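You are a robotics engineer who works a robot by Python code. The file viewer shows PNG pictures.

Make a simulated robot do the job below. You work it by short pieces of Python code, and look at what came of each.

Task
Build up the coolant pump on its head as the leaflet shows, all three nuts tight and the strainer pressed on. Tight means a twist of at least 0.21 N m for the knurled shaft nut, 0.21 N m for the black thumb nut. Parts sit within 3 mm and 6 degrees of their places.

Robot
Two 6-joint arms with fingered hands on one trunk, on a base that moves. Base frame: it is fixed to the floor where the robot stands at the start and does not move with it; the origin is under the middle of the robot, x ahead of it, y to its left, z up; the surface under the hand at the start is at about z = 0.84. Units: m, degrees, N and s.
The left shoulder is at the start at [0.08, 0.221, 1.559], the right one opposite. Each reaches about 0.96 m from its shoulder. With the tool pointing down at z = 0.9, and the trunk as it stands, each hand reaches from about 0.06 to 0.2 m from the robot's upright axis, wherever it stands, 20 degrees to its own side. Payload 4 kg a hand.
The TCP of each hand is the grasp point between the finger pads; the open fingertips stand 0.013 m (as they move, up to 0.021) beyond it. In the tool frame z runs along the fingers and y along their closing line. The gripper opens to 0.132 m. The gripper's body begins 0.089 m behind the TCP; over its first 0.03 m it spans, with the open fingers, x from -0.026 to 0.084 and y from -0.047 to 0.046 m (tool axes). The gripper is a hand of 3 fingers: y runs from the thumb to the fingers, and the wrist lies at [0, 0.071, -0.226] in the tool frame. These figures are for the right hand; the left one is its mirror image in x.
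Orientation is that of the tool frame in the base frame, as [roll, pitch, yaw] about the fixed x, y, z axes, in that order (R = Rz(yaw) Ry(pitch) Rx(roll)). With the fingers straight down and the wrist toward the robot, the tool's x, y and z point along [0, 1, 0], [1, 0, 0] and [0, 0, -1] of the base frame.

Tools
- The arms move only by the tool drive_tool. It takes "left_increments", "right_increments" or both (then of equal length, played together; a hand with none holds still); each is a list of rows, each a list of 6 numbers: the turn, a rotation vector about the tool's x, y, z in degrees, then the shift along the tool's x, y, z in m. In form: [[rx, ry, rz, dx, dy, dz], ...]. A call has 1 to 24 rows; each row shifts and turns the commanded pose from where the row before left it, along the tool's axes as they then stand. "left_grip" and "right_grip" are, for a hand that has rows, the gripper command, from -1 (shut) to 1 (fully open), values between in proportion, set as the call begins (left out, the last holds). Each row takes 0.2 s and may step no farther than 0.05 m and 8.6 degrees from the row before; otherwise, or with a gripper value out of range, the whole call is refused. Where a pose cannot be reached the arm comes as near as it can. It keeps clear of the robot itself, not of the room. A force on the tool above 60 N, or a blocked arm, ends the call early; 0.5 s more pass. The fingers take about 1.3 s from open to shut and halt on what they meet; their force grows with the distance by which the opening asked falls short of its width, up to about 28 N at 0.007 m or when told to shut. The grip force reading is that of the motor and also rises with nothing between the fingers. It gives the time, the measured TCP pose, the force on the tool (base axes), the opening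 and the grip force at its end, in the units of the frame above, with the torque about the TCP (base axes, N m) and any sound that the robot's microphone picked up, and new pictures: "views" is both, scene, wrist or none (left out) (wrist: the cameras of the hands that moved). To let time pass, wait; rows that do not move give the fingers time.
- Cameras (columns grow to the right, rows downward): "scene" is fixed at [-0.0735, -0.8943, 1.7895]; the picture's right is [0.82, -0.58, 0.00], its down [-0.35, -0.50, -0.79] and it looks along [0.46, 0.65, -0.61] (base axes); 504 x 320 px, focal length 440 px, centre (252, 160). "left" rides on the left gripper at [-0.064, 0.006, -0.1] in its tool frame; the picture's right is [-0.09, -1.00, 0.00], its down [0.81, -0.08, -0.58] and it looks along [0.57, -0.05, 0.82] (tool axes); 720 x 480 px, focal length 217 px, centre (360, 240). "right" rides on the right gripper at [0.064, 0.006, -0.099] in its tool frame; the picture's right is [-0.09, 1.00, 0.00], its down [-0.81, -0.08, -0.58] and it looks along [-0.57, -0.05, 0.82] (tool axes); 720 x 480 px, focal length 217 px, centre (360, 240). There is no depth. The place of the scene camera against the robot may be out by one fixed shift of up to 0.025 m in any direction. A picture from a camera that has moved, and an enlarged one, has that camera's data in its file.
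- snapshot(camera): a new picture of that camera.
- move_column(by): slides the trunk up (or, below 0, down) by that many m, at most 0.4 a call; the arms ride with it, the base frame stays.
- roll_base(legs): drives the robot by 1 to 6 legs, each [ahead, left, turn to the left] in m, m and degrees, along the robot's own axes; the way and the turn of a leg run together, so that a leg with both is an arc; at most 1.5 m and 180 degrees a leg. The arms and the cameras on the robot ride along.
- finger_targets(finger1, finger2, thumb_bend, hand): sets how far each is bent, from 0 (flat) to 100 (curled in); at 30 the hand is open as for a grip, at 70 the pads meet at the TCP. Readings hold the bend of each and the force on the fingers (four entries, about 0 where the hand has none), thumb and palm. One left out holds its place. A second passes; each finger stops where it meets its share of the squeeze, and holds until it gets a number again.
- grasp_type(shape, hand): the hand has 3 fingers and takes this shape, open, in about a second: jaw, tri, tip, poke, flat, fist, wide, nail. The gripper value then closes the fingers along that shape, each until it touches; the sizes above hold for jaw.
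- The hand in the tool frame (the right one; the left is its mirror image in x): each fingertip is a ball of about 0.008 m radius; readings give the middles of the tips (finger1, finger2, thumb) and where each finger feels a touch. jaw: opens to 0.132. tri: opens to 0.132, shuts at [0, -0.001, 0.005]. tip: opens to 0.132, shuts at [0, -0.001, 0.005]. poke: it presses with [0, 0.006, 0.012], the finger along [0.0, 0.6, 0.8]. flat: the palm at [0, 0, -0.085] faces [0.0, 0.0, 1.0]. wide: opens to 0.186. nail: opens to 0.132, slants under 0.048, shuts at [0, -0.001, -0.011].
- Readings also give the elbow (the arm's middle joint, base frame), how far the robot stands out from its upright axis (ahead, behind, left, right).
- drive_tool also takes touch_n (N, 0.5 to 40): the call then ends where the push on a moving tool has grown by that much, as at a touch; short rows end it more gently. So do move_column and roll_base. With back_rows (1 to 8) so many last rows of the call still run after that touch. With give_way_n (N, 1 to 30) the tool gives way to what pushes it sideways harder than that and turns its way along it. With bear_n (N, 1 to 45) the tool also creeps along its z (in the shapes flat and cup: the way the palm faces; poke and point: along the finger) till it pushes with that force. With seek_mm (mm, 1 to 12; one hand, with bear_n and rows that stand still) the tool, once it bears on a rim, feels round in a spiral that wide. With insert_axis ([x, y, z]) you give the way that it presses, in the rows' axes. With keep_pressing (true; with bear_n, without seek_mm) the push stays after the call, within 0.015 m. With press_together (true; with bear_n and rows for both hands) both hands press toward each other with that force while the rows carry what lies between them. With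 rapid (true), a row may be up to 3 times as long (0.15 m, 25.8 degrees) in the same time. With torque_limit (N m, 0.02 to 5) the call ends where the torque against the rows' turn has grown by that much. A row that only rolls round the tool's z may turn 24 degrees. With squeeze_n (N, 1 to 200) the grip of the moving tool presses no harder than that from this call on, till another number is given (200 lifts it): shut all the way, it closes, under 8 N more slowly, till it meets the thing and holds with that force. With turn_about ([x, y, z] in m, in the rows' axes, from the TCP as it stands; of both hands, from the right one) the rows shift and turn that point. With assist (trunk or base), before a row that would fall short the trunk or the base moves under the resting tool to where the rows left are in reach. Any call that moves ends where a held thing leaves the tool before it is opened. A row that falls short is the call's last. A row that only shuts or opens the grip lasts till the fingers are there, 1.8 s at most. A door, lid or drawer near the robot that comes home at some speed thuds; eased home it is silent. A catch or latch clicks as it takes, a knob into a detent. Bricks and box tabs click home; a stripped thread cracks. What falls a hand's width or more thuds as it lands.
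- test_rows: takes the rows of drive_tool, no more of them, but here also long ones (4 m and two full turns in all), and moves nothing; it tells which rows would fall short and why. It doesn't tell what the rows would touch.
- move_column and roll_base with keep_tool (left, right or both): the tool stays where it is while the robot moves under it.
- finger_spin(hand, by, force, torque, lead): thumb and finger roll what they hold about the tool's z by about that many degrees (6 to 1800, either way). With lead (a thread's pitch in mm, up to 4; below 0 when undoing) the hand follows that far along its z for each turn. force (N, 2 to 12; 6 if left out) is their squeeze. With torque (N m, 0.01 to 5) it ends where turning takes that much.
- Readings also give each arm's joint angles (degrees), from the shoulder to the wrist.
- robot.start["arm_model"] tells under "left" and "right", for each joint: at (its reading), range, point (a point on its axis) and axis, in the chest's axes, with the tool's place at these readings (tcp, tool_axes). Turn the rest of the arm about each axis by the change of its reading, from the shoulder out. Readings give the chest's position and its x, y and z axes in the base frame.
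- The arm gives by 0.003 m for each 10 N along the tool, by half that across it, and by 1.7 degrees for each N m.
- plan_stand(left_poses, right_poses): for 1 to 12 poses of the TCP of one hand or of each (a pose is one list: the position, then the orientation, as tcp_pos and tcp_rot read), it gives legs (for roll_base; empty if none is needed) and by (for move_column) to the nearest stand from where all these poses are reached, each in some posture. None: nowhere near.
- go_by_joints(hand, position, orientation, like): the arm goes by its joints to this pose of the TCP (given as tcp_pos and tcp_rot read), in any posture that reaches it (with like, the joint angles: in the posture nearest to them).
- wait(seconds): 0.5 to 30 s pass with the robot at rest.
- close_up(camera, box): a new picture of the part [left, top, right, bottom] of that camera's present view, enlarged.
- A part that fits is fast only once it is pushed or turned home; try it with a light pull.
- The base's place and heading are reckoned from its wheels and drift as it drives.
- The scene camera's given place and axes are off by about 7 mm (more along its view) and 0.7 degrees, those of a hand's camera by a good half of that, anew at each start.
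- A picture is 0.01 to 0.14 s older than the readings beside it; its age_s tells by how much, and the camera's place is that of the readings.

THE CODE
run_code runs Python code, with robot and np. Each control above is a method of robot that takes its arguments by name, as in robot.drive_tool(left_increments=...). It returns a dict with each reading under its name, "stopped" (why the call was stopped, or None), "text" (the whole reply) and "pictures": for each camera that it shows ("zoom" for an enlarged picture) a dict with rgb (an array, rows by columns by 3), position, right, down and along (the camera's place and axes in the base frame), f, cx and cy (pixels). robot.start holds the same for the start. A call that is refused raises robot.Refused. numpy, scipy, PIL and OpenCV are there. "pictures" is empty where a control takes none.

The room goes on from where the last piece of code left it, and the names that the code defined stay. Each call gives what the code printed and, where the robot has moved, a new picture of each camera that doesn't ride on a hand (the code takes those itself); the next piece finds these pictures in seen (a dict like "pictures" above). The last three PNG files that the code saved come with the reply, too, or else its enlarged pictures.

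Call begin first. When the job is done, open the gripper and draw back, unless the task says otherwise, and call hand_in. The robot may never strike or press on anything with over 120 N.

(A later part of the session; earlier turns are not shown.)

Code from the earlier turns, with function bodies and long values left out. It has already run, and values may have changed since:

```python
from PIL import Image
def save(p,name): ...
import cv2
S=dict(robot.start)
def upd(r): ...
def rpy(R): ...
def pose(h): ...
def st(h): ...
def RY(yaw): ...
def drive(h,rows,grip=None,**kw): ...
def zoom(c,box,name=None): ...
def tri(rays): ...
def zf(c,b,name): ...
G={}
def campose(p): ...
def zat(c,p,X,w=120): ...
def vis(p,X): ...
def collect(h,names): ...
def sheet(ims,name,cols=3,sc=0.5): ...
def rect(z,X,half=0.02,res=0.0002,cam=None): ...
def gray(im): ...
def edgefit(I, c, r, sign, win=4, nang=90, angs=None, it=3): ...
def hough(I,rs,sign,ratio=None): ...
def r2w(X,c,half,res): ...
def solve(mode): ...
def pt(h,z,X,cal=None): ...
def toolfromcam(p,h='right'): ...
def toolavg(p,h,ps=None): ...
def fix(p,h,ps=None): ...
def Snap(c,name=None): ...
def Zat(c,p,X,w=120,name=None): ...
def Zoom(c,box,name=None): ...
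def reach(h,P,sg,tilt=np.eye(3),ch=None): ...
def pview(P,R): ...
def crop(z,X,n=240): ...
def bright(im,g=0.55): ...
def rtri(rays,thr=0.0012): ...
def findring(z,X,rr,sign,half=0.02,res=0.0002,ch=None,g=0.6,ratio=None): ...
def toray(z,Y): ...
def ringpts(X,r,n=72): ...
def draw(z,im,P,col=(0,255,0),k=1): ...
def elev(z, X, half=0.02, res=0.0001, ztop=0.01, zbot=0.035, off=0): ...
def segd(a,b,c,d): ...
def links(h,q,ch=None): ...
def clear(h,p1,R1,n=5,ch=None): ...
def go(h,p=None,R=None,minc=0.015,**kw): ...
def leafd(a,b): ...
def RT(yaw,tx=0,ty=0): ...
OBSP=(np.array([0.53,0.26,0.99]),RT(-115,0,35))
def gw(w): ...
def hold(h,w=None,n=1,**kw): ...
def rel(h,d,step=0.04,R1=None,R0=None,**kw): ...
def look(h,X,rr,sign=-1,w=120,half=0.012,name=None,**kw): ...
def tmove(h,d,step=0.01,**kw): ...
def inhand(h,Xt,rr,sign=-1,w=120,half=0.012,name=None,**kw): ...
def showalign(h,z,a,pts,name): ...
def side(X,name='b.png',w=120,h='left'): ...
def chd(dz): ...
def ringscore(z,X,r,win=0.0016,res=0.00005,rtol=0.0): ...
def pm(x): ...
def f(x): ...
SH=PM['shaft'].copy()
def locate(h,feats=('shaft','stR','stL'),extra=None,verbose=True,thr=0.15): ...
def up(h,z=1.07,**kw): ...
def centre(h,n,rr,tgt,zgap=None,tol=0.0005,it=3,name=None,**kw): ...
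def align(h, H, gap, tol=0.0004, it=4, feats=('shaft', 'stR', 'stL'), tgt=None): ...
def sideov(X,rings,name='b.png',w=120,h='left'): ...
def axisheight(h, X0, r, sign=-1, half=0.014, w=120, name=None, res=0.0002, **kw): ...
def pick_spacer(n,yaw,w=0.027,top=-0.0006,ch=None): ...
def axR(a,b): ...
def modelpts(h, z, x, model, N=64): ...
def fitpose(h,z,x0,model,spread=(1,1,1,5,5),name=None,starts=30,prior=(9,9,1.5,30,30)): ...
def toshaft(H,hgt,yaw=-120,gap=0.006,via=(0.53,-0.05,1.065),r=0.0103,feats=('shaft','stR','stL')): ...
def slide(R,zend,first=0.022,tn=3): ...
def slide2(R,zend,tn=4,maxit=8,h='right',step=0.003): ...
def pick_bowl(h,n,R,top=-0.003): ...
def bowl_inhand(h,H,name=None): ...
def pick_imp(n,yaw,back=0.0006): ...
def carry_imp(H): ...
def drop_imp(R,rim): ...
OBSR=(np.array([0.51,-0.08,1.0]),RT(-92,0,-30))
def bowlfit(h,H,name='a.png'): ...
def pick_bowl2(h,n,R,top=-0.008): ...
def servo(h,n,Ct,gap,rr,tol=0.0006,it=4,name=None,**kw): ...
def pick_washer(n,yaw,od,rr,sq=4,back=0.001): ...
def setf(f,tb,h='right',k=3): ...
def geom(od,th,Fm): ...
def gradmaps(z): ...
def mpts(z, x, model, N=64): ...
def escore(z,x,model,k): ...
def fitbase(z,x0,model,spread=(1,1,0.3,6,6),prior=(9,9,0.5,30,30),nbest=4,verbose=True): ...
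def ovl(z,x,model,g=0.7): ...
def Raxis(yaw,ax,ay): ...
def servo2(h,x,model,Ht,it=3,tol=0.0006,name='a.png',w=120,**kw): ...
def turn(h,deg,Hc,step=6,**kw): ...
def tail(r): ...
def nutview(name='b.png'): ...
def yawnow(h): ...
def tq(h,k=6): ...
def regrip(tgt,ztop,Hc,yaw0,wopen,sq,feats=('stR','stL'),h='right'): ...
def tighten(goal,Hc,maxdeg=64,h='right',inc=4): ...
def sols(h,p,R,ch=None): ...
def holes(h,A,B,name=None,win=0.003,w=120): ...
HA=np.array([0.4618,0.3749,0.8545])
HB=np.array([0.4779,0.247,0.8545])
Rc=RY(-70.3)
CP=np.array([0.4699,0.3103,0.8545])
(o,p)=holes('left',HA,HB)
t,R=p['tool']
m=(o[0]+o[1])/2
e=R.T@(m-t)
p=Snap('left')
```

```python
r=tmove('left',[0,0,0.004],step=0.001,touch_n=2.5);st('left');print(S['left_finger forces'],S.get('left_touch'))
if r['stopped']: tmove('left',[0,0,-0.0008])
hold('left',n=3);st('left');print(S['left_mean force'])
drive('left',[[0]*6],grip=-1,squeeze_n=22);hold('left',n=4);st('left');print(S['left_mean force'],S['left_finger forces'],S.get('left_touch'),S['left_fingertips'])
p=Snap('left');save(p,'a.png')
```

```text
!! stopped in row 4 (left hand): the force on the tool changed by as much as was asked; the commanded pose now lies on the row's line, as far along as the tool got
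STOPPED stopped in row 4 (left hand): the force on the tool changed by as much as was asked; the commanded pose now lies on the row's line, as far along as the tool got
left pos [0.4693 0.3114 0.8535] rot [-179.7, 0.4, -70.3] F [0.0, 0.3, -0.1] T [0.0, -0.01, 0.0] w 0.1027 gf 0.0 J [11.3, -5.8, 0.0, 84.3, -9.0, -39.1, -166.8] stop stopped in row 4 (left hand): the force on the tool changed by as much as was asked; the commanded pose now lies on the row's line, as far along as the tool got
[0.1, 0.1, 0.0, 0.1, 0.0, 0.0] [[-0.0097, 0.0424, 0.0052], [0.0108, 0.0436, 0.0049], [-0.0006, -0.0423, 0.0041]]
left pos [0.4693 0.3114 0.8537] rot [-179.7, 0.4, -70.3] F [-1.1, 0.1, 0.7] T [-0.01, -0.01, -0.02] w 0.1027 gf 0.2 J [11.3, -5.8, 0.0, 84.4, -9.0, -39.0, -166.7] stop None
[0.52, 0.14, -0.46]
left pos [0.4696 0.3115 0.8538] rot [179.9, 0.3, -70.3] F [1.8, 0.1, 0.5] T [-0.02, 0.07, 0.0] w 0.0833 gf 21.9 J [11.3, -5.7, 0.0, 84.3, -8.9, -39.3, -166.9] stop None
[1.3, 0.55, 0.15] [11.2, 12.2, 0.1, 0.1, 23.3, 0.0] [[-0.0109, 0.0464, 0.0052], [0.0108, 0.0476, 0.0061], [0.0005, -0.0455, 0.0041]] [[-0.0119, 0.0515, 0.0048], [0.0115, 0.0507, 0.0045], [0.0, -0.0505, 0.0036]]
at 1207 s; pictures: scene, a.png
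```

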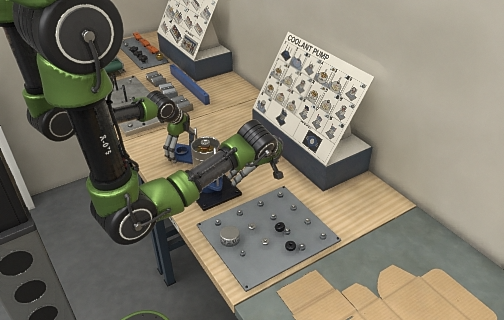

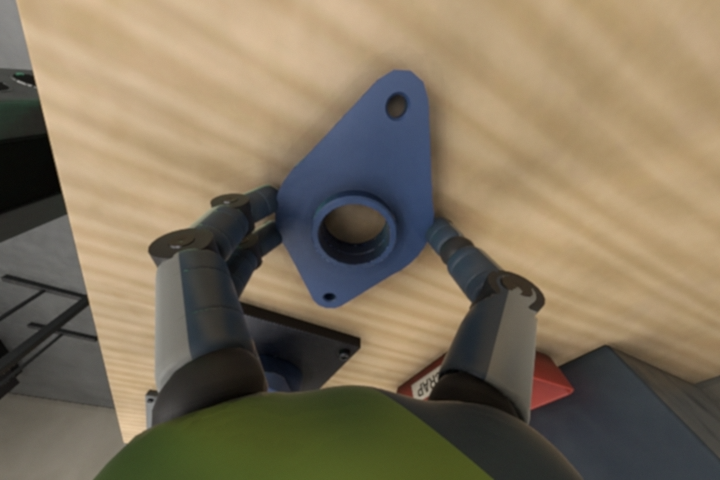

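```python
def holes_t(h,At,Bt,name=None,win=0.002):
    # hole centres in the tool frame, depth set by their 128 mm distance
    p=Snap(h);t,R=p['tool'];rays=[];ims=[]
    for X in(At,Bt):
        X=t+R@X;z=Zat(h,p,X,120);Y,r,s_,im=ringscore(z,X,0.0055,win=win,res=0.00008,rtol=0.0002);ims.append(im);t2,R2=z['tool'];o,d=toray(z,Y);rays.append((R2.T@(o-t2),R2.T@d,r,s_))
    if name: sheet(ims,name,2,2)
    at=lambda zz:[o+d*(zz-o[2])/d[2] for o,d,_,_ in rays]
    A,B=at(At[2]);d0=np.linalg.norm(A-B);oz=rays[0][0][2];zz=oz+(At[2]-oz)*0.128/d0;A,B=at(zz)
    print('  A',(A*1000).round(2),'B',(B*1000).round(2),'mid',((A+B)*500).round(2),'ang %.2f'%np.degrees(np.arctan2(*(B-A)[[1,0]])),[(round(r,4),round(s,2)) for _,_,r,s in rays])
    return A,B
p=Snap('left');t,R=p['tool'];At=R.T@(HA+[0.0005,0,0]-t);Bt=R.T@(HB+[0.0005,0,0]-t);Bt[2]=At[2]
At,Bt=holes_t('left',At,Bt,win=0.003)
tmove('left',[0,0,-0.02],step=0.004);upd(robot.wait(seconds=1.5));st('left');print(S['left_mean force'],S['left_finger forces'],S.get('left_touch'))
At,Bt=holes_t('left',At,Bt,'b.png',win=0.003)
upd(robot.wait(seconds=2));At,Bt=holes_t('left',At,Bt,'b.png')
p=Snap('left');save(p,'a.png')
```

```text
A [-62.71 -12.42  -1.53] B [62.25 15.29 -1.53] mid [-0.23  1.44 -1.53] ang 12.50 [(np.float64(0.0055), np.float64(0.2)), (np.float64(0.0056), np.float64(0.21))]
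left pos [0.47   0.3095 0.8742] rot [-180.0, 0.4, -70.3] F [-0.9, -0.6, -5.7] T [0.03, 0.0, 0.01] w 0.0833 gf 21.7 J [11.3, -6.7, 0.0, 88.9, -8.4, -42.6, -167.6] stop None
[0.16, -0.08, -6.66] [11.6, 11.4, 0.0, 0.1, 22.8, 0.0] [[-0.0098, 0.0463, 0.0049], [0.0102, 0.0462, 0.0052], [0.0003, -0.0449, 0.0038]]
  A [-62.69 -12.37  -1.06] B [62.29 15.27 -1.06] mid [-0.2   1.45 -1.06] ang 12.47 [(np.float64(0.0054), np.float64(0.2)), (np.float64(0.0054), np.float64(0.2))]
  A [-62.69 -12.37  -1.06] B [62.29 15.27 -1.06] mid [-0.2   1.45 -1.06] ang 12.47 [(np.float64(0.0054), np.float64(0.21)), (np.float64(0.0054), np.float64(0.21))]
at 1212 s; pictures: scene, b.png, a.png
```

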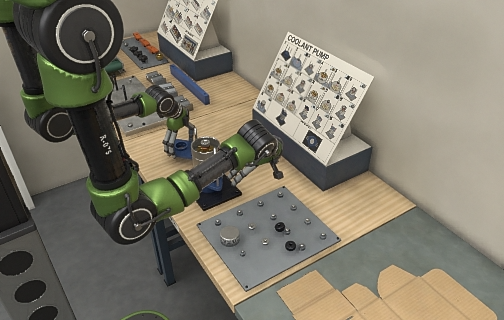

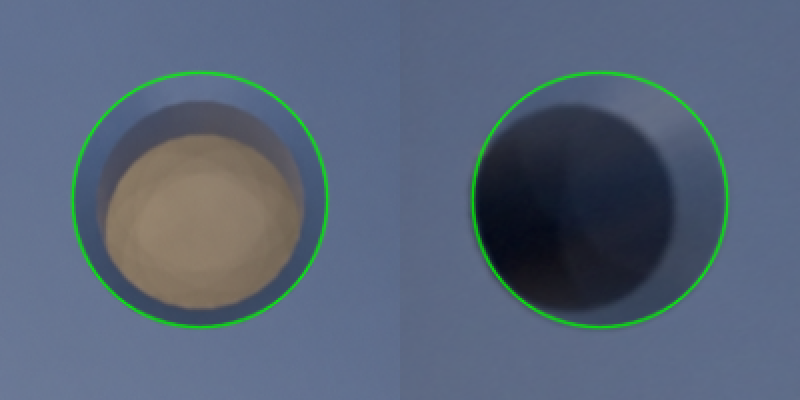

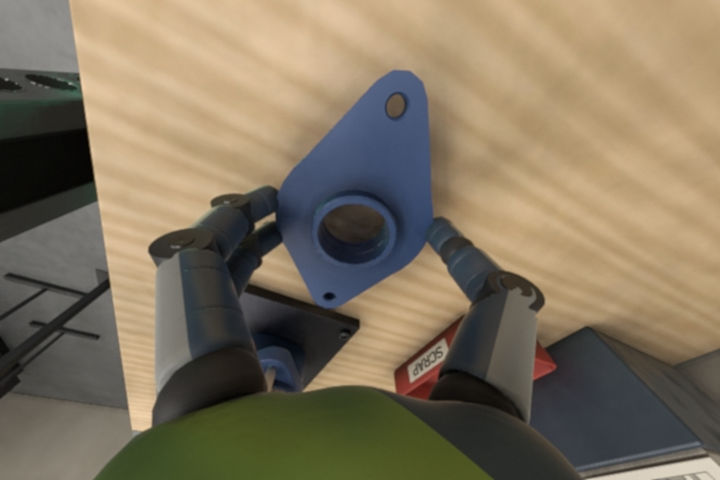

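```python
go('left',[0.47,0.311,0.97],RY(-66),step=0.015)
go('left',[0.47,0.30,1.08],RY(-62),step=0.015);st('left')
At,Bt=holes_t('left',At,Bt)
go('left',[0.455,0.10,1.075],RY(-81.1),step=0.02,ang=4);st('left')
At,Bt=holes_t('left',At,Bt)
p=Snap('left');save(p,'a.png')
z=side(SH+[0,0,0.02],'b.png',240,'right');print(z['position'])
```

```text
left pos [0.4694 0.2995 1.0804] rot [-179.9, 0.0, -62.0] F [0.2, -0.3, -6.7] T [0.02, -0.02, 0.04] w 0.0833 gf 22.0 J [7.9, -4.9, 0.0, 122.1, -13.0, -79.0, -161.9] stop None
  A [-62.61 -12.39  -0.67] B [62.35 15.37 -0.67] mid [-0.13  1.49 -0.67] ang 12.53 [(np.float64(0.0054), np.float64(0.21)), (np.float64(0.0054), np.float64(0.21))]
left pos [0.4566 0.0991 1.0738] rot [-179.8, 0.0, -81.0] F [0.2, -0.2, -7.3] T [-0.01, -0.03, 0.01] w 0.0833 gf 22.0 J [-23.8, -4.6, 0.0, 120.6, -20.7, -81.1, -150.5] stop None
  A [-62.49 -12.52  -0.27] B [62.42 15.43 -0.27] mid [-0.04  1.45 -0.27] ang 12.61 [(np.float64(0.0054), np.float64(0.23)), (np.float64(0.0055), np.float64(0.22))]
[ 0.4987 -0.1923  1.0618]
at 1219 s; pictures: scene, a.png, b.png
```

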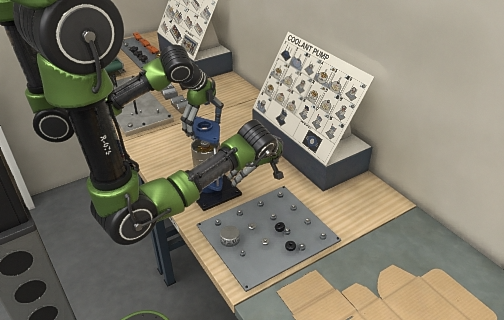

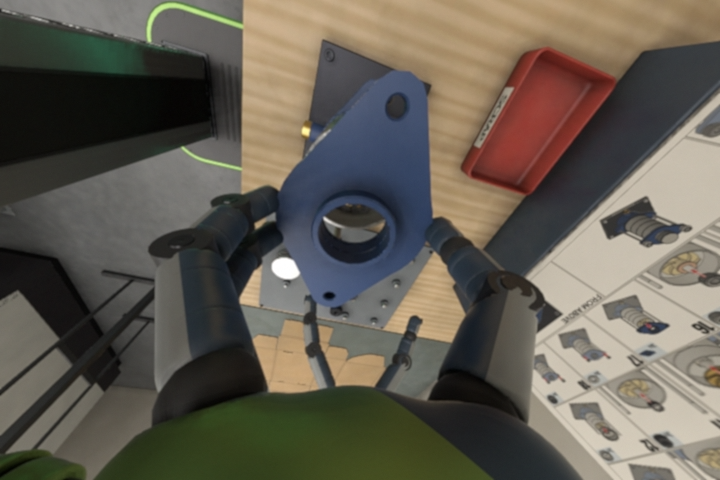

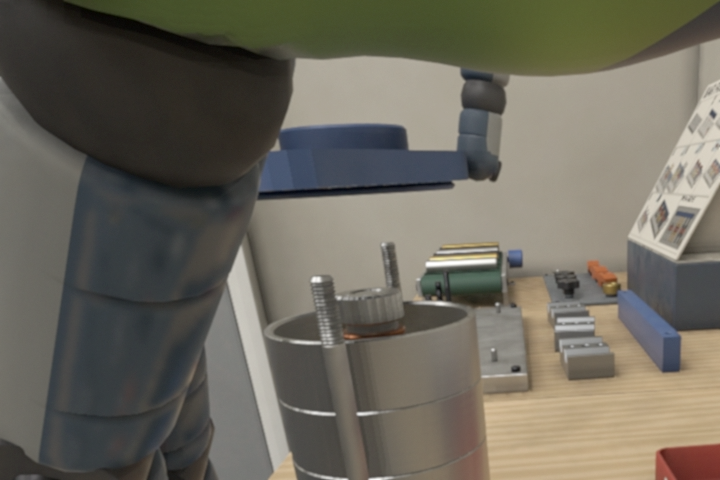

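```python
drive('left',[[0]*6],grip=-1,squeeze_n=28)
def cov_target(zt):
    d=G['stL']-G['stR'];a=np.degrees(np.arctan2(d[1],d[0]));ang=np.degrees(np.arctan2(*(Bt-At)[[1,0]]))
    R=RY(a-180+ang);m=(At+Bt)/2;P=(G['stL']+G['stR'])/2;P[2]=zt
    return P-R@m,R
P,R=cov_target(1.055);print(P,rpy(R))
go('left',P,R,step=0.008);st('left')
At,Bt=holes_t('left',At,Bt)
p=Snap('left');t,R=p['tool'];z=Zat('left',p,G['stL'],120);im=bright(z['rgb'],0.6).copy();draw(z,im,ringpts(G['stL'],0.00293));Image.fromarray(im).save('a.png')
print('A',t+R@At,'B',t+R@Bt)
z=side(G['stR']+[0,0.02,0.005],'b.png',120,'right')
```

```text
[0.4556 0.1003 1.0547] [180.       0.     -80.9346]
left pos [0.4559 0.1004 1.0564] rot [-179.8, 0.0, -81.0] F [0.3, 0.0, -7.6] T [-0.02, 0.03, -0.03] w 0.0831 gf 27.8 J [-23.6, -5.6, 0.0, 118.3, -20.9, -78.0, -149.4] stop None
  A [-62.45 -12.29  -0.13] B [62.5  15.51 -0.13] mid [ 0.03  1.61 -0.13] ang 12.54 [(np.float64(0.0055), np.float64(0.23)), (np.float64(0.0054), np.float64(0.22))]
A [0.458  0.1638 1.0553] B [0.4502 0.036  1.0552]
at 1221 s; pictures: scene, a.png, b.png
```

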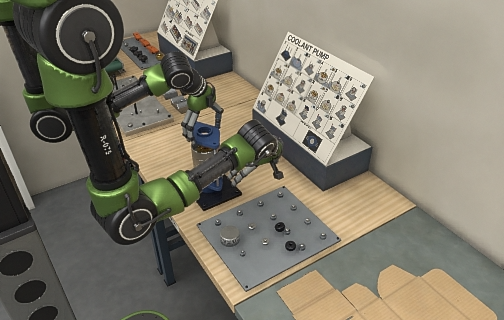

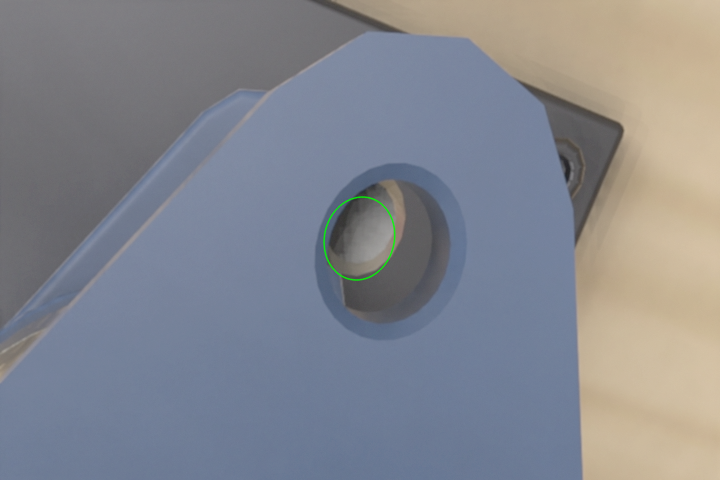

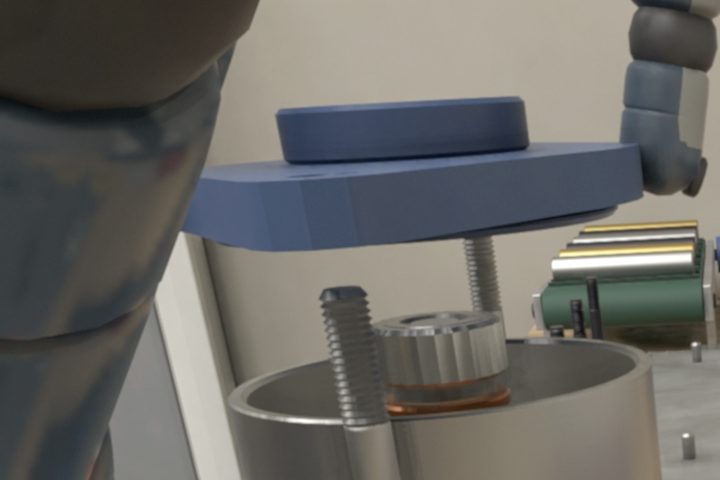

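```python
rel('left',[0,0.0008,-0.004],step=0.004,R0=R);st('left')
p=Snap('left');t,R=p['tool'];z=Zat('left',p,G['stL'],120);im=bright(z['rgb'],0.6).copy();draw(z,im,ringpts(G['stL'],0.00293));Image.fromarray(cv2.resize(im[130:370,240:600],None,fx=2,fy=2)).save('a.png')
print('A',t+R@At,'B',t+R@Bt)
z=side(G['stR']+[0,0.0,0.005],None,120,'right');im=elev(z,G['stR'],half=0.025,res=0.00007,ztop=0.025,zbot=0.015);n=im.shape[1];cv2.line(im,(n//2,0),(n//2,im.shape[0]),(0,255,0),1);Image.fromarray(im).save('b.png')
```

```text
left pos [0.4557 0.1003 1.0514] rot [-179.8, 0.0, -81.0] F [-0.2, 0.3, -6.3] T [-0.01, -0.04, -0.02] w 0.0831 gf 27.7 J [-23.5, -5.9, 0.0, 117.9, -20.8, -77.4, -149.3] stop None
A [0.4576 0.1638 1.0516] B [0.4497 0.036  1.0515]
at 1221 s; pictures: scene, a.png, b.png
```

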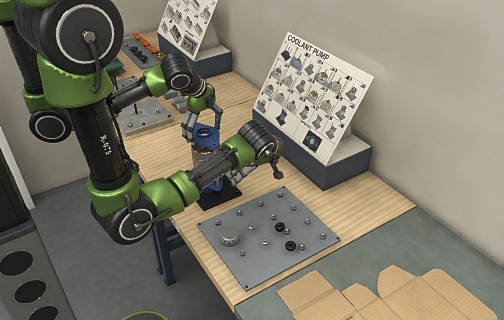

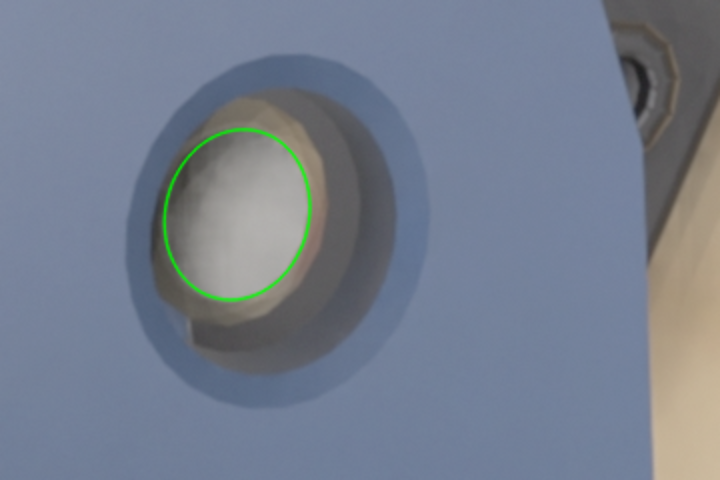

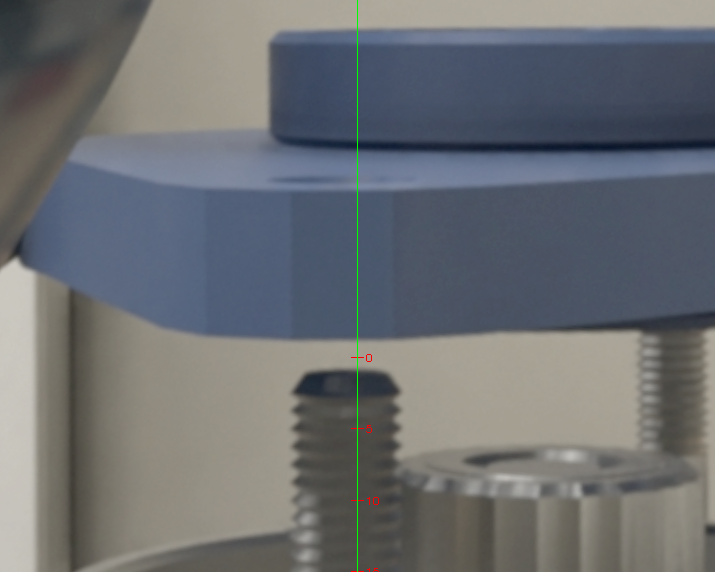

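```python
P,Rt=cov_target(1.045)
rel('left',[0.0003,0,-0.008],step=0.002,R0=R,touch_n=3);hold('left',n=3);st('left');print(S['left_mean force'])
p=Snap('left');t,R=p['tool'];z=Zat('left',p,G['stL'],120);im=bright(z['rgb'],0.6).copy();Image.fromarray(cv2.resize(im[130:370,240:600],None,fx=2,fy=2)).save('a.png')
z=side(G['stR']+[0,0.02,0.0],'b.png',120,'right')
```

```text
left pos [0.4557 0.1005 1.0447] rot [-179.8, 0.0, -81.0] F [-0.7, 0.5, -6.8] T [0.01, 0.01, -0.01] w 0.0831 gf 28.3 J [-23.4, -6.1, 0.0, 116.8, -20.9, -76.2, -148.9] stop None
[-1.38, -0.05, -6.35]
at 1223 s; pictures: scene, a.png, b.png
```

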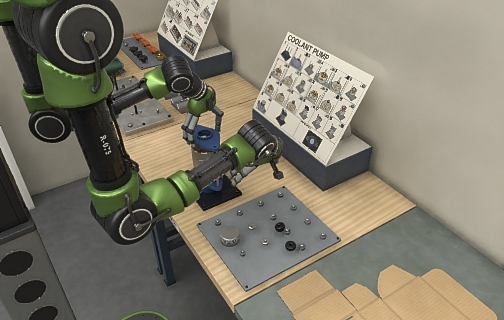

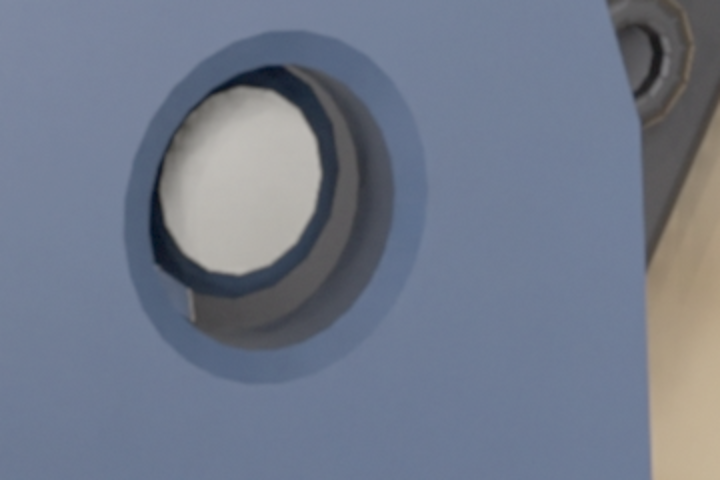

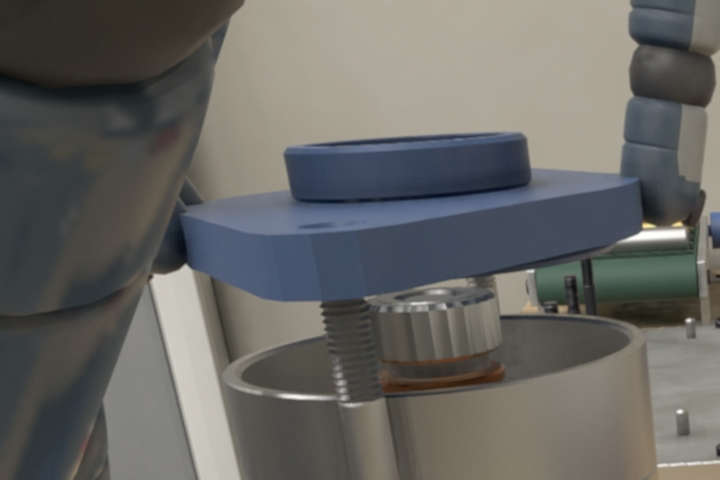

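```python
for i in range(6):
    hold('left',n=3);F=np.array(S['left_mean force']);zc=pose('left')[0][2];print('z %.4f'%zc,F,S['left_wrist_torque'])
    if F[2]>-1.5: break
    lat=np.clip(F[:2]*0.00025,-0.0008,0.0008)
    rel('left',[*lat,-0.007],step=0.002,R0=R,touch_n=5)
st('left')
p=Snap('left');z=Zat('left',p,SH,330);Image.fromarray(bright(z['rgb'],0.7)).save('a.png')
z=side(G['stR']+[0,0.03,-0.015],'b.png',120,'right')
```

```text
z 1.0447 [-1.23 -0.12 -6.33] [0.0, 0.05, -0.04]
z 1.0368 [ 0.03 -0.13 -6.17] [0.03, -0.02, 0.0]
z 1.0294 [ 0.23  0.04 -6.51] [0.05, 0.02, 0.0]
z 1.0233 [ 0.59  0.57 -6.29] [-0.02, 0.0, 0.01]
!! stopped in row 4 (left hand): the force on the tool changed by as much as was asked; the commanded pose now lies on the row's line, as far along as the tool got
STOPPED stopped in row 4 (left hand): the force on the tool changed by as much as was asked; the commanded pose now lies on the row's line, as far along as the tool got
z 1.0215 [ 0.67 -0.21 -6.22] [0.03, 0.01, -0.01]
!! stopped in row 3 (left hand): the force on the tool changed by as much as was asked; the commanded pose now lies on the row's line, as far along as the tool got
STOPPED stopped in row 3 (left hand): the force on the tool changed by as much as was asked; the commanded pose now lies on the row's line, as far along as the tool got
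z 1.0213 [-0.07 -0.17 -5.14] [0.04, 0.01, 0.0]
!! stopped in row 3 (left hand): the force on the tool changed by as much as was asked; the commanded pose now lies on the row's line, as far along as the tool got
STOPPED stopped in row 3 (left hand): the force on the tool changed by as much as was asked; the commanded pose now lies on the row's line, as far along as the tool got
left pos [0.4558 0.1006 1.0213] rot [179.9, 0.1, -81.0] F [0.1, 0.8, -4.1] T [0.04, -0.03, -0.01] w 0.0831 gf 28.3 J [-23.4, -6.9, 0.0, 113.9, -21.2, -72.9, -147.5] stop stopped in row 3 (left hand): the force on the tool changed by as much as was asked; the commanded pose now lies on the row's line, as far along as the tool got
at 1235 s; pictures: scene, a.png, b.png
```

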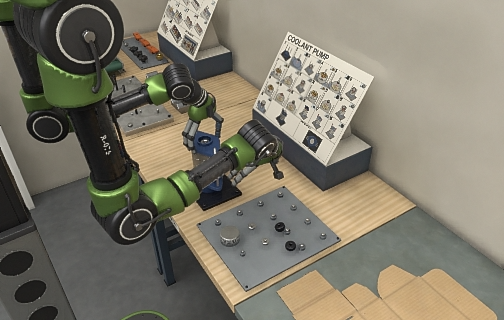

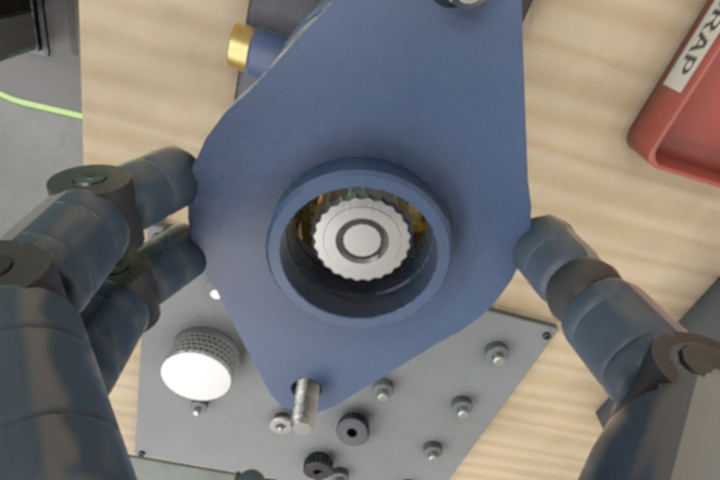

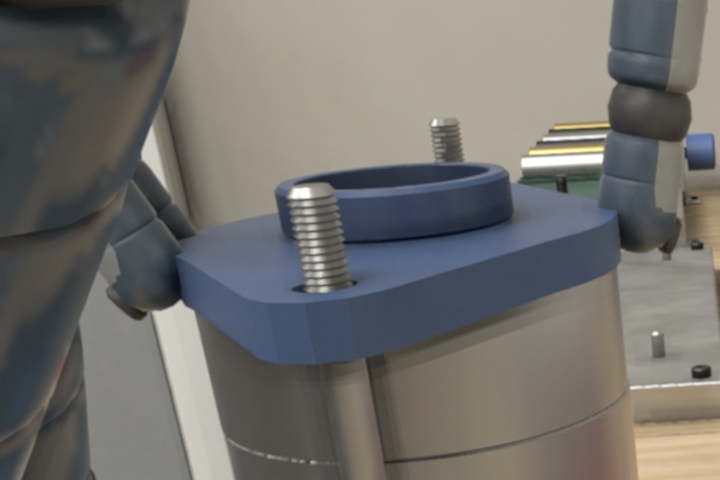

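```python
for i in range(3):
    rel('left',[0,0,-0.0012],step=0.0006,R0=R);hold('left',n=3);print('z %.4f'%pose('left')[0][2],S['left_mean force'],S['left_wrist_torque'])
    if S['left_mean force'][2]>3: break
At2,Bt2=holes_t('left',At,Bt) if False else (None,None)
drive('left',[[0]*6],grip=gw(0.108));hold('left',n=2);st('left')
up('left',1.08);st('left')
p=Snap('left');z=Zat('left',p,SH,330);Image.fromarray(bright(z['rgb'],0.7)).save('a.png')
go('right',[0.51,-0.08,0.955],OBSR[1]);
z=side(np.array([0.454,0.1,1.012]),'b.png',150,'right');print(z['position'])
```

```text
z 1.0211 [-1.02, 1.99, -1.77] [0.05, 0.02, 0.02]
z 1.0209 [-1.11, -0.27, 0.45] [-0.02, 0.05, 0.03]
z 1.0215 [-0.87, -0.46, 1.16] [0.04, 0.03, 0.01]
left pos [0.455  0.1007 1.0214] rot [180.0, 0.1, -81.0] F [0.4, 0.1, 0.1] T [0.03, 0.03, 0.0] w 0.1067 gf 0.2 J [-23.3, -6.9, 0.0, 113.9, -21.1, -72.8, -147.6] stop None
left pos [0.4566 0.1015 1.0774] rot [180.0, 0.1, -81.0] F [-0.4, -0.5, -0.4] T [-0.01, -0.03, 0.02] w 0.1067 gf 0.1 J [-23.2, -4.5, 0.0, 121.0, -20.3, -81.6, -151.2] stop None
[ 0.4997 -0.1901  1.0161]
at 1246 s; pictures: scene, a.png, b.png
```

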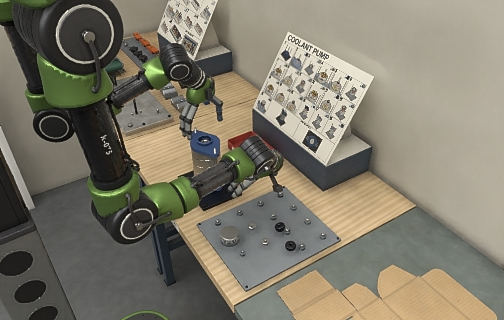

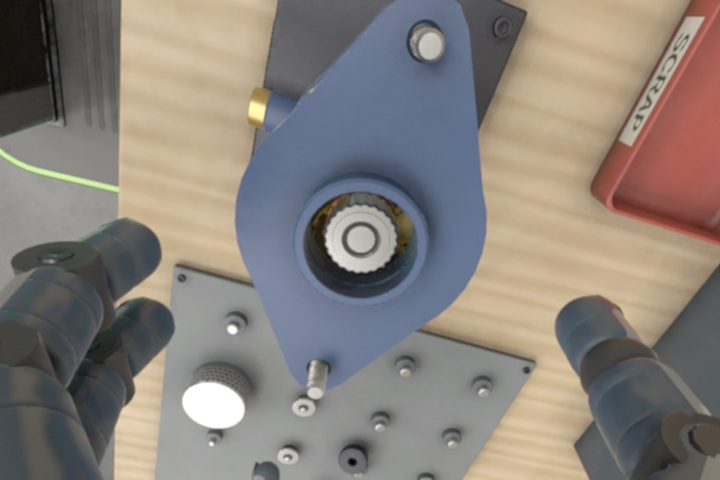

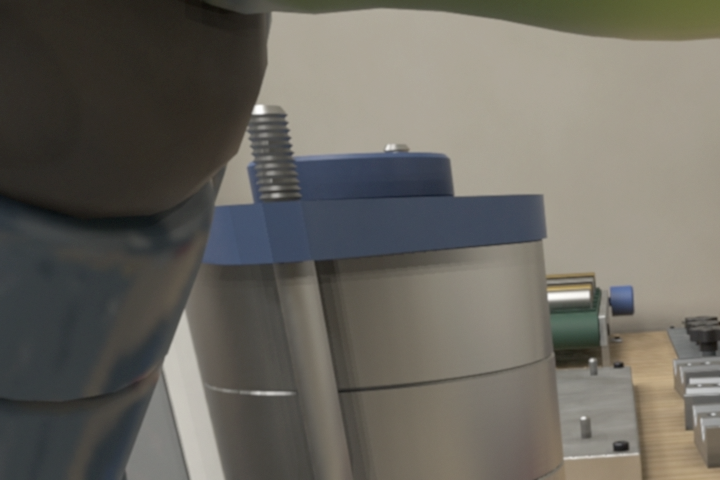

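```python
go('left',[0.48,0.25,1.085],RY(-62),step=0.03)
hold('left',0.132)
go('left',[0.50,0.43,1.08],RY(-50),step=0.03)
r=upd(robot.go_by_joints(hand='left',position=[0.50,0.43,1.08],orientation=[180,0,-120],like=[34.4,10.6,0,104,35.7,-93.9,124.8]));st('left')
go('left',[0.53,0.30,1.01],OBSP[1]);st('left')
go('right',[0.50,-0.13,0.97],RY(-100));st('right')
go('right',G['w2']+[0.0,0,0.05],RY(-100));st('right')
p=Snap('right');save(p,'a.png');z=Zat('right',p,G['w2'],120,'b.png')
```

```text
left pos [0.4999 0.4322 1.0811] rot [179.7, -0.1, -120.2] F [0.3, -0.6, 0.1] T [-0.03, 0.0, 0.02] w 0.1316 gf 0.1 J [34.4, 10.6, 0.0, 103.8, 35.5, -93.9, 124.5] stop None
left pos [0.5311 0.2967 1.0091] rot [179.9, -35.0, -114.6] F [-0.1, 0.1, -0.6] T [0.05, 0.03, -0.03] w 0.1316 gf 0.0 J [27.0, 17.3, 0.0, 75.7, 51.0, -88.6, 142.2] stop None
right pos [ 0.501  -0.1309  0.9705] rot [179.9, 0.0, -99.9] F [-0.1, 0.0, -0.3] T [-0.02, -0.01, 0.01] w 0.1317 gf 0.0 J [-16.3, -2.9, 0.0, 101.1, -18.6, -62.5, -150.4] stop None
right pos [ 0.4509 -0.1395  0.9105] rot [179.9, 0.0, -99.9] F [-0.8, 0.6, 0.5] T [0.02, 0.0, 0.0] w 0.1317 gf 0.0 J [-17.2, -9.8, 0.0, 97.9, -21.4, -53.2, -145.3] stop None
at 1262 s; pictures: scene, a.png, b.png
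```

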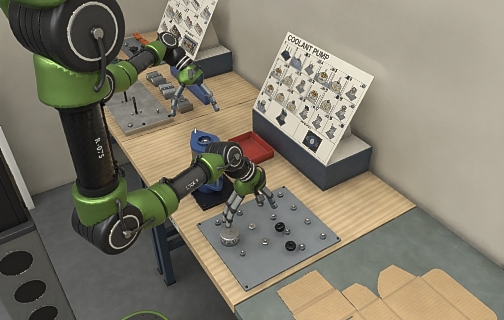

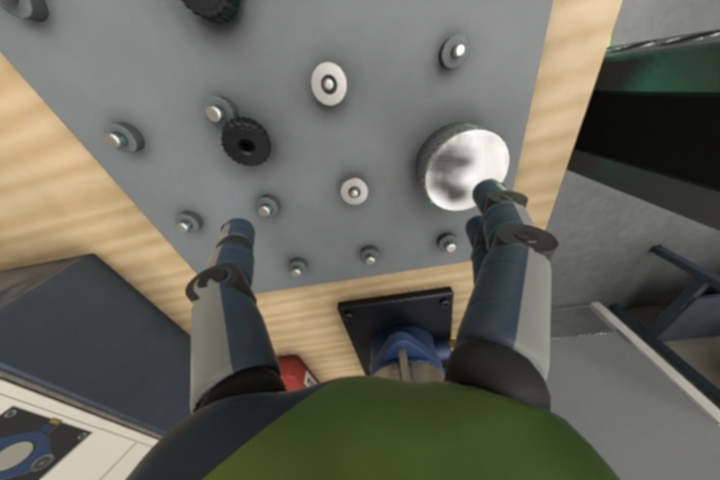

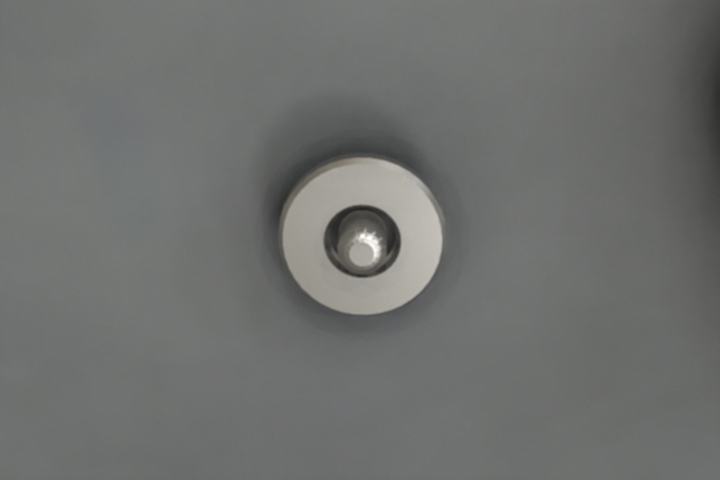

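```python
Y,z,a=look('right',G['w2'],(0.0092,0.0115),sign=-1,half=0.016,name='a.png')
Y2,z,a=look('right',G['w2'],(0.004,0.0056),sign=1,half=0.008)
upd(robot.grasp_type(shape='nail',hand='right'));
ims=[]
for w in(0.04,0.031,0.021,0.015):
    hold('right',w);hold('right',n=2);print(w,S['right_gripper_width'],S['right_fingertips'],S['right_bend'])
    ims.append(Zoom('right',[240,160,480,320])['rgb'])
sheet(ims,'b.png',2,0.7)
```

```text
seen [ 0.4568 -0.1434  0.8608] r 0.0092 e 0.55 in tool [ 3.0367 -6.8898 49.0065] tilt [-0.11 -0.02]
seen [ 0.4539 -0.1401  0.8608] r 0.0042 e 0.61 in tool [ 0.3641 -3.4378 49.0112] tilt [-0.11 -0.02]
0.04 0.0396 [[0.0124, 0.028, -0.011], [-0.012, 0.0284, -0.0111], [0.0001, -0.0293, -0.0122]] [62.0, 62.0, 48.0]
0.031 0.0305 [[0.0121, 0.0224, -0.0108], [-0.0121, 0.0241, -0.011], [-0.0001, -0.0248, -0.0121]] [66.0, 65.0, 48.0]
0.021 0.0202 [[0.0116, 0.0185, -0.0109], [-0.0126, 0.0184, -0.0105], [0.0008, -0.0207, -0.0119]] [69.0, 70.0, 48.0]
0.015 0.015 [[0.0118, 0.0154, -0.0109], [-0.0126, 0.0151, -0.0111], [-0.0002, -0.0168, -0.0125]] [71.0, 71.0, 51.0]
at 1269 s; pictures: scene, a.png, b.png
```

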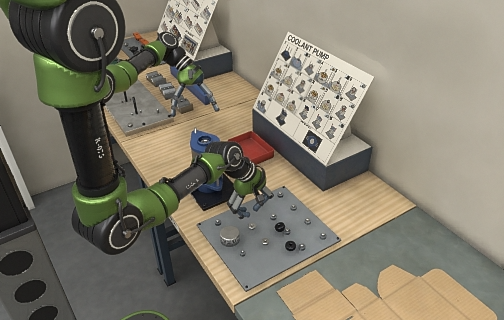

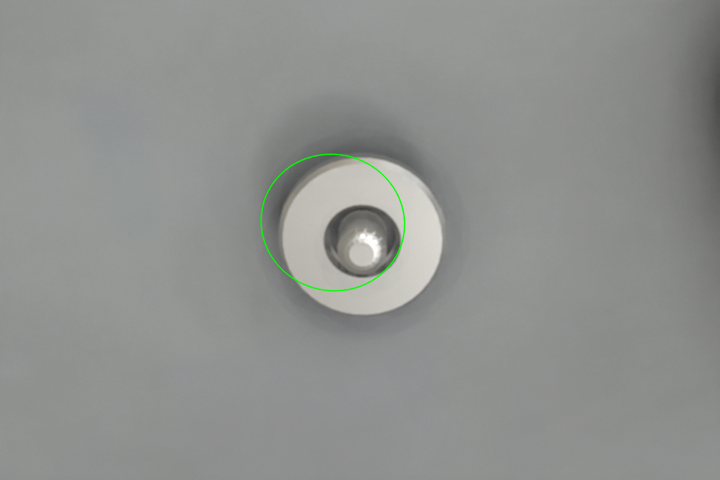

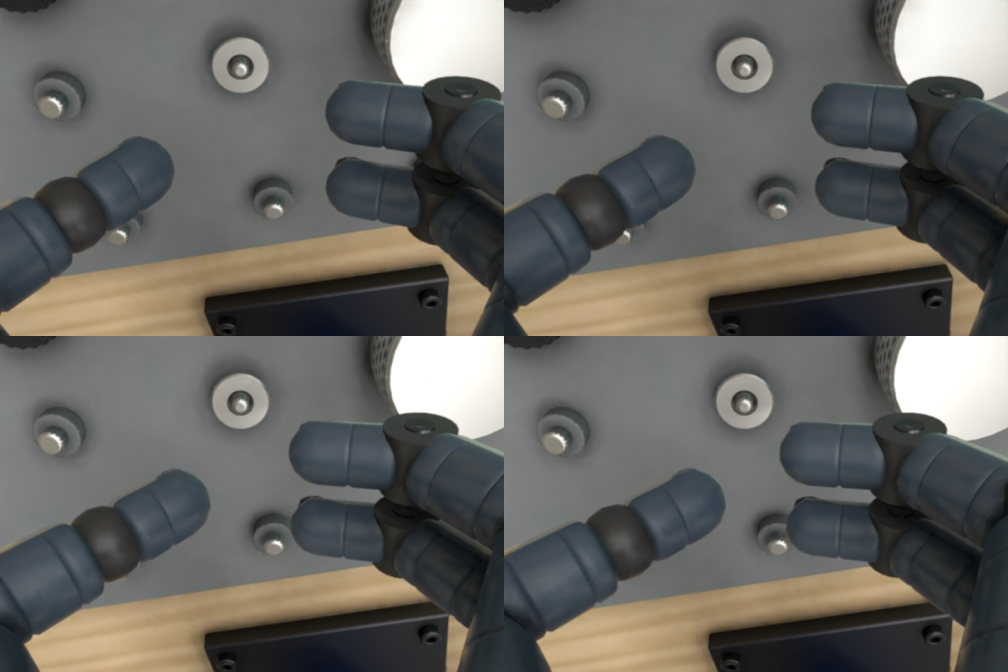

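```python
go('right',[0.48,-0.10,1.07],RY(-110));go('right',[0.47,0.11,1.075],RY(-113));st('right')
go('left',[0.525,0.27,1.03],OBSP[1]);
hold('right',0.014);hold('right',n=2)
def profile(name=None,zc=-0.008):
    t,R=pose('right');z=side(t+R@[0,0,zc],None,120);print(z['position'],R.T@(z['position']-t))
    res=0.00008;a=np.arange(-0.03,0.03,res);b=np.arange(-0.03,0.018,res);out=[]
    for x0 in(-0.012,0):
        P=t+R[:,0]*x0+a[None,:,None]*R[:,1]+b[:,None,None]*R[:,2];c,C=campose(z);q=(P-c)@C
        u=z['cx']+z['f']*q[...,0]/q[...,2]-0.5;v=z['cy']+z['f']*q[...,1]/q[...,2]-0.5
        im=bright(cv2.remap(z['rgb'],u.astype(np.float32),v.astype(np.float32),cv2.INTER_LINEAR),0.6).copy()
        for k in range(-25,26,5):
            for m in range(-25,16,5): cv2.circle(im,(int((k/1000+0.03)/res),int((m/1000+0.03)/res)),3 if k==0 and m==0 else 1,(255,0,0),-1)
        for ft in S['right_fingertips']:
            if abs(ft[0]-x0)<0.004: cv2.circle(im,(int((ft[1]+0.03)/res),int((ft[2]+0.03)/res)),int(0.008/res),(0,255,0),1)
        out.append(im)
    im=np.hstack([out[1][:,:375],out[0][:,375:]])
    if name: Image.fromarray(im).save(name)
    return im
profile('a.png');print(S['right_fingertips'])
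```

```text
right pos [0.4709 0.1138 1.0764] rot [179.8, 0.1, -113.0] F [-1.2, 0.2, 0.3] T [-0.02, 0.0, -0.01] w 0.015 gf 0.0 J [-48.1, 17.9, 0.0, 93.1, -37.4, -94.5, -117.5] stop None
[0.5701 0.3798 1.0811] [-0.2833  0.0125 -0.0056]
[[0.0118, 0.0154, -0.0109], [-0.0113, 0.0155, -0.0107], [0.0004, -0.0161, -0.012]]
at 1275 s; pictures: scene, a.png
```

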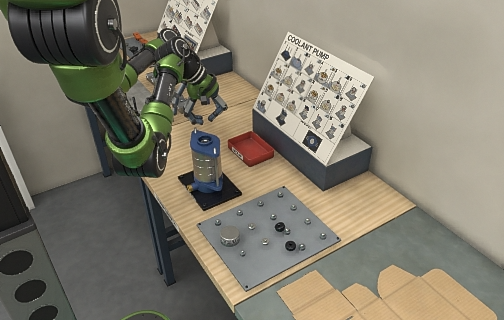

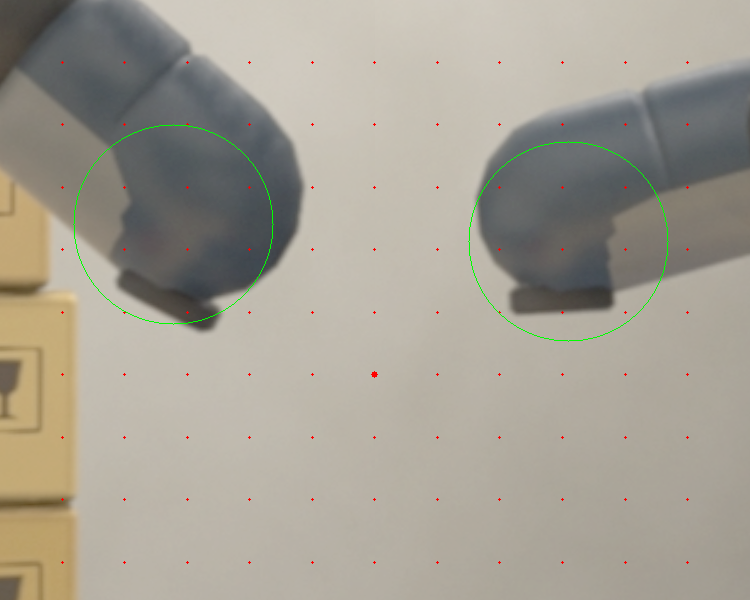

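```python
def profile(name=None,zc=-0.008,yc=0):
    t,R=pose('right');z=side(t+R@[0,yc,zc],None,120)
    res=0.0001;a=np.arange(-0.03,0.03,res)+yc;b=np.arange(-0.025,0.02,res);out=[]
    for x0 in(-0.012,0):
        P=t+R[:,0]*x0+a[None,:,None]*R[:,1]+b[:,None,None]*R[:,2];c,C=campose(z);q=(P-c)@C
        u=z['cx']+z['f']*q[...,0]/q[...,2]-0.5;v=z['cy']+z['f']*q[...,1]/q[...,2]-0.5
        im=bright(cv2.remap(z['rgb'],u.astype(np.float32),v.astype(np.float32),cv2.INTER_LINEAR),0.6).copy()
        for k in range(-50,26,5):
            for m in range(-25,21,5): cv2.circle(im,(int((k/1000+0.03-yc)/res),int((m/1000+0.025)/res)),3 if k==0 and m==0 else 1,(255,0,0),-1)
        for ft in S['right_fingertips']:
            if abs(ft[0]-x0)<0.004: cv2.circle(im,(int((ft[1]+0.03-yc)/res),int((ft[2]+0.025)/res)),int(0.008/res),(0,255,0),1)
        out.append(im)
    im=np.hstack([out[1][:,:300],out[0][:,300:]])
    if name: Image.fromarray(im).save(name)
    print(S['right_fingertips'],S['right_bend'])
    return im
I=[]
hold('right',0.009);hold('right',n=2);I.append(profile())
upd(robot.grasp_type(shape='tip',hand='right'));hold('right',0.012);hold('right',n=2);I.append(profile(zc=0))
setf(78,58);I.append(profile(zc=0,yc=-0.015))
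upd(robot.grasp_type(shape='jaw',hand='right'));hold('right',0.012);hold('right',n=2);I.append(profile(zc=0))
sheet(I,'a.png',2,1.0)
```

```text
[[0.0108, 0.0119, -0.0116], [-0.0124, 0.0124, -0.0111], [-0.0007, -0.014, -0.0117]] [72.0, 73.0, 54.0]
[[0.0115, 0.0133, 0.0053], [-0.0125, 0.0136, 0.0048], [0.0002, -0.0149, 0.0046]] [67.0, 67.0, 67.0]
[78.0, 78.0, 58.0] [[0.0113, -0.006, -0.0052], [-0.0117, -0.0053, -0.0048], [0.0004, -0.0303, 0.0029]]
[[0.0113, -0.006, -0.0052], [-0.0117, -0.0053, -0.0048], [0.0004, -0.0303, 0.0029]] [78.0, 78.0, 58.0]
[[0.0128, 0.0136, 0.0044], [-0.0121, 0.0142, 0.0047], [-0.0003, -0.0152, 0.0043]] [66.0, 66.0, 66.0]
at 1287 s; pictures: scene, a.png
```

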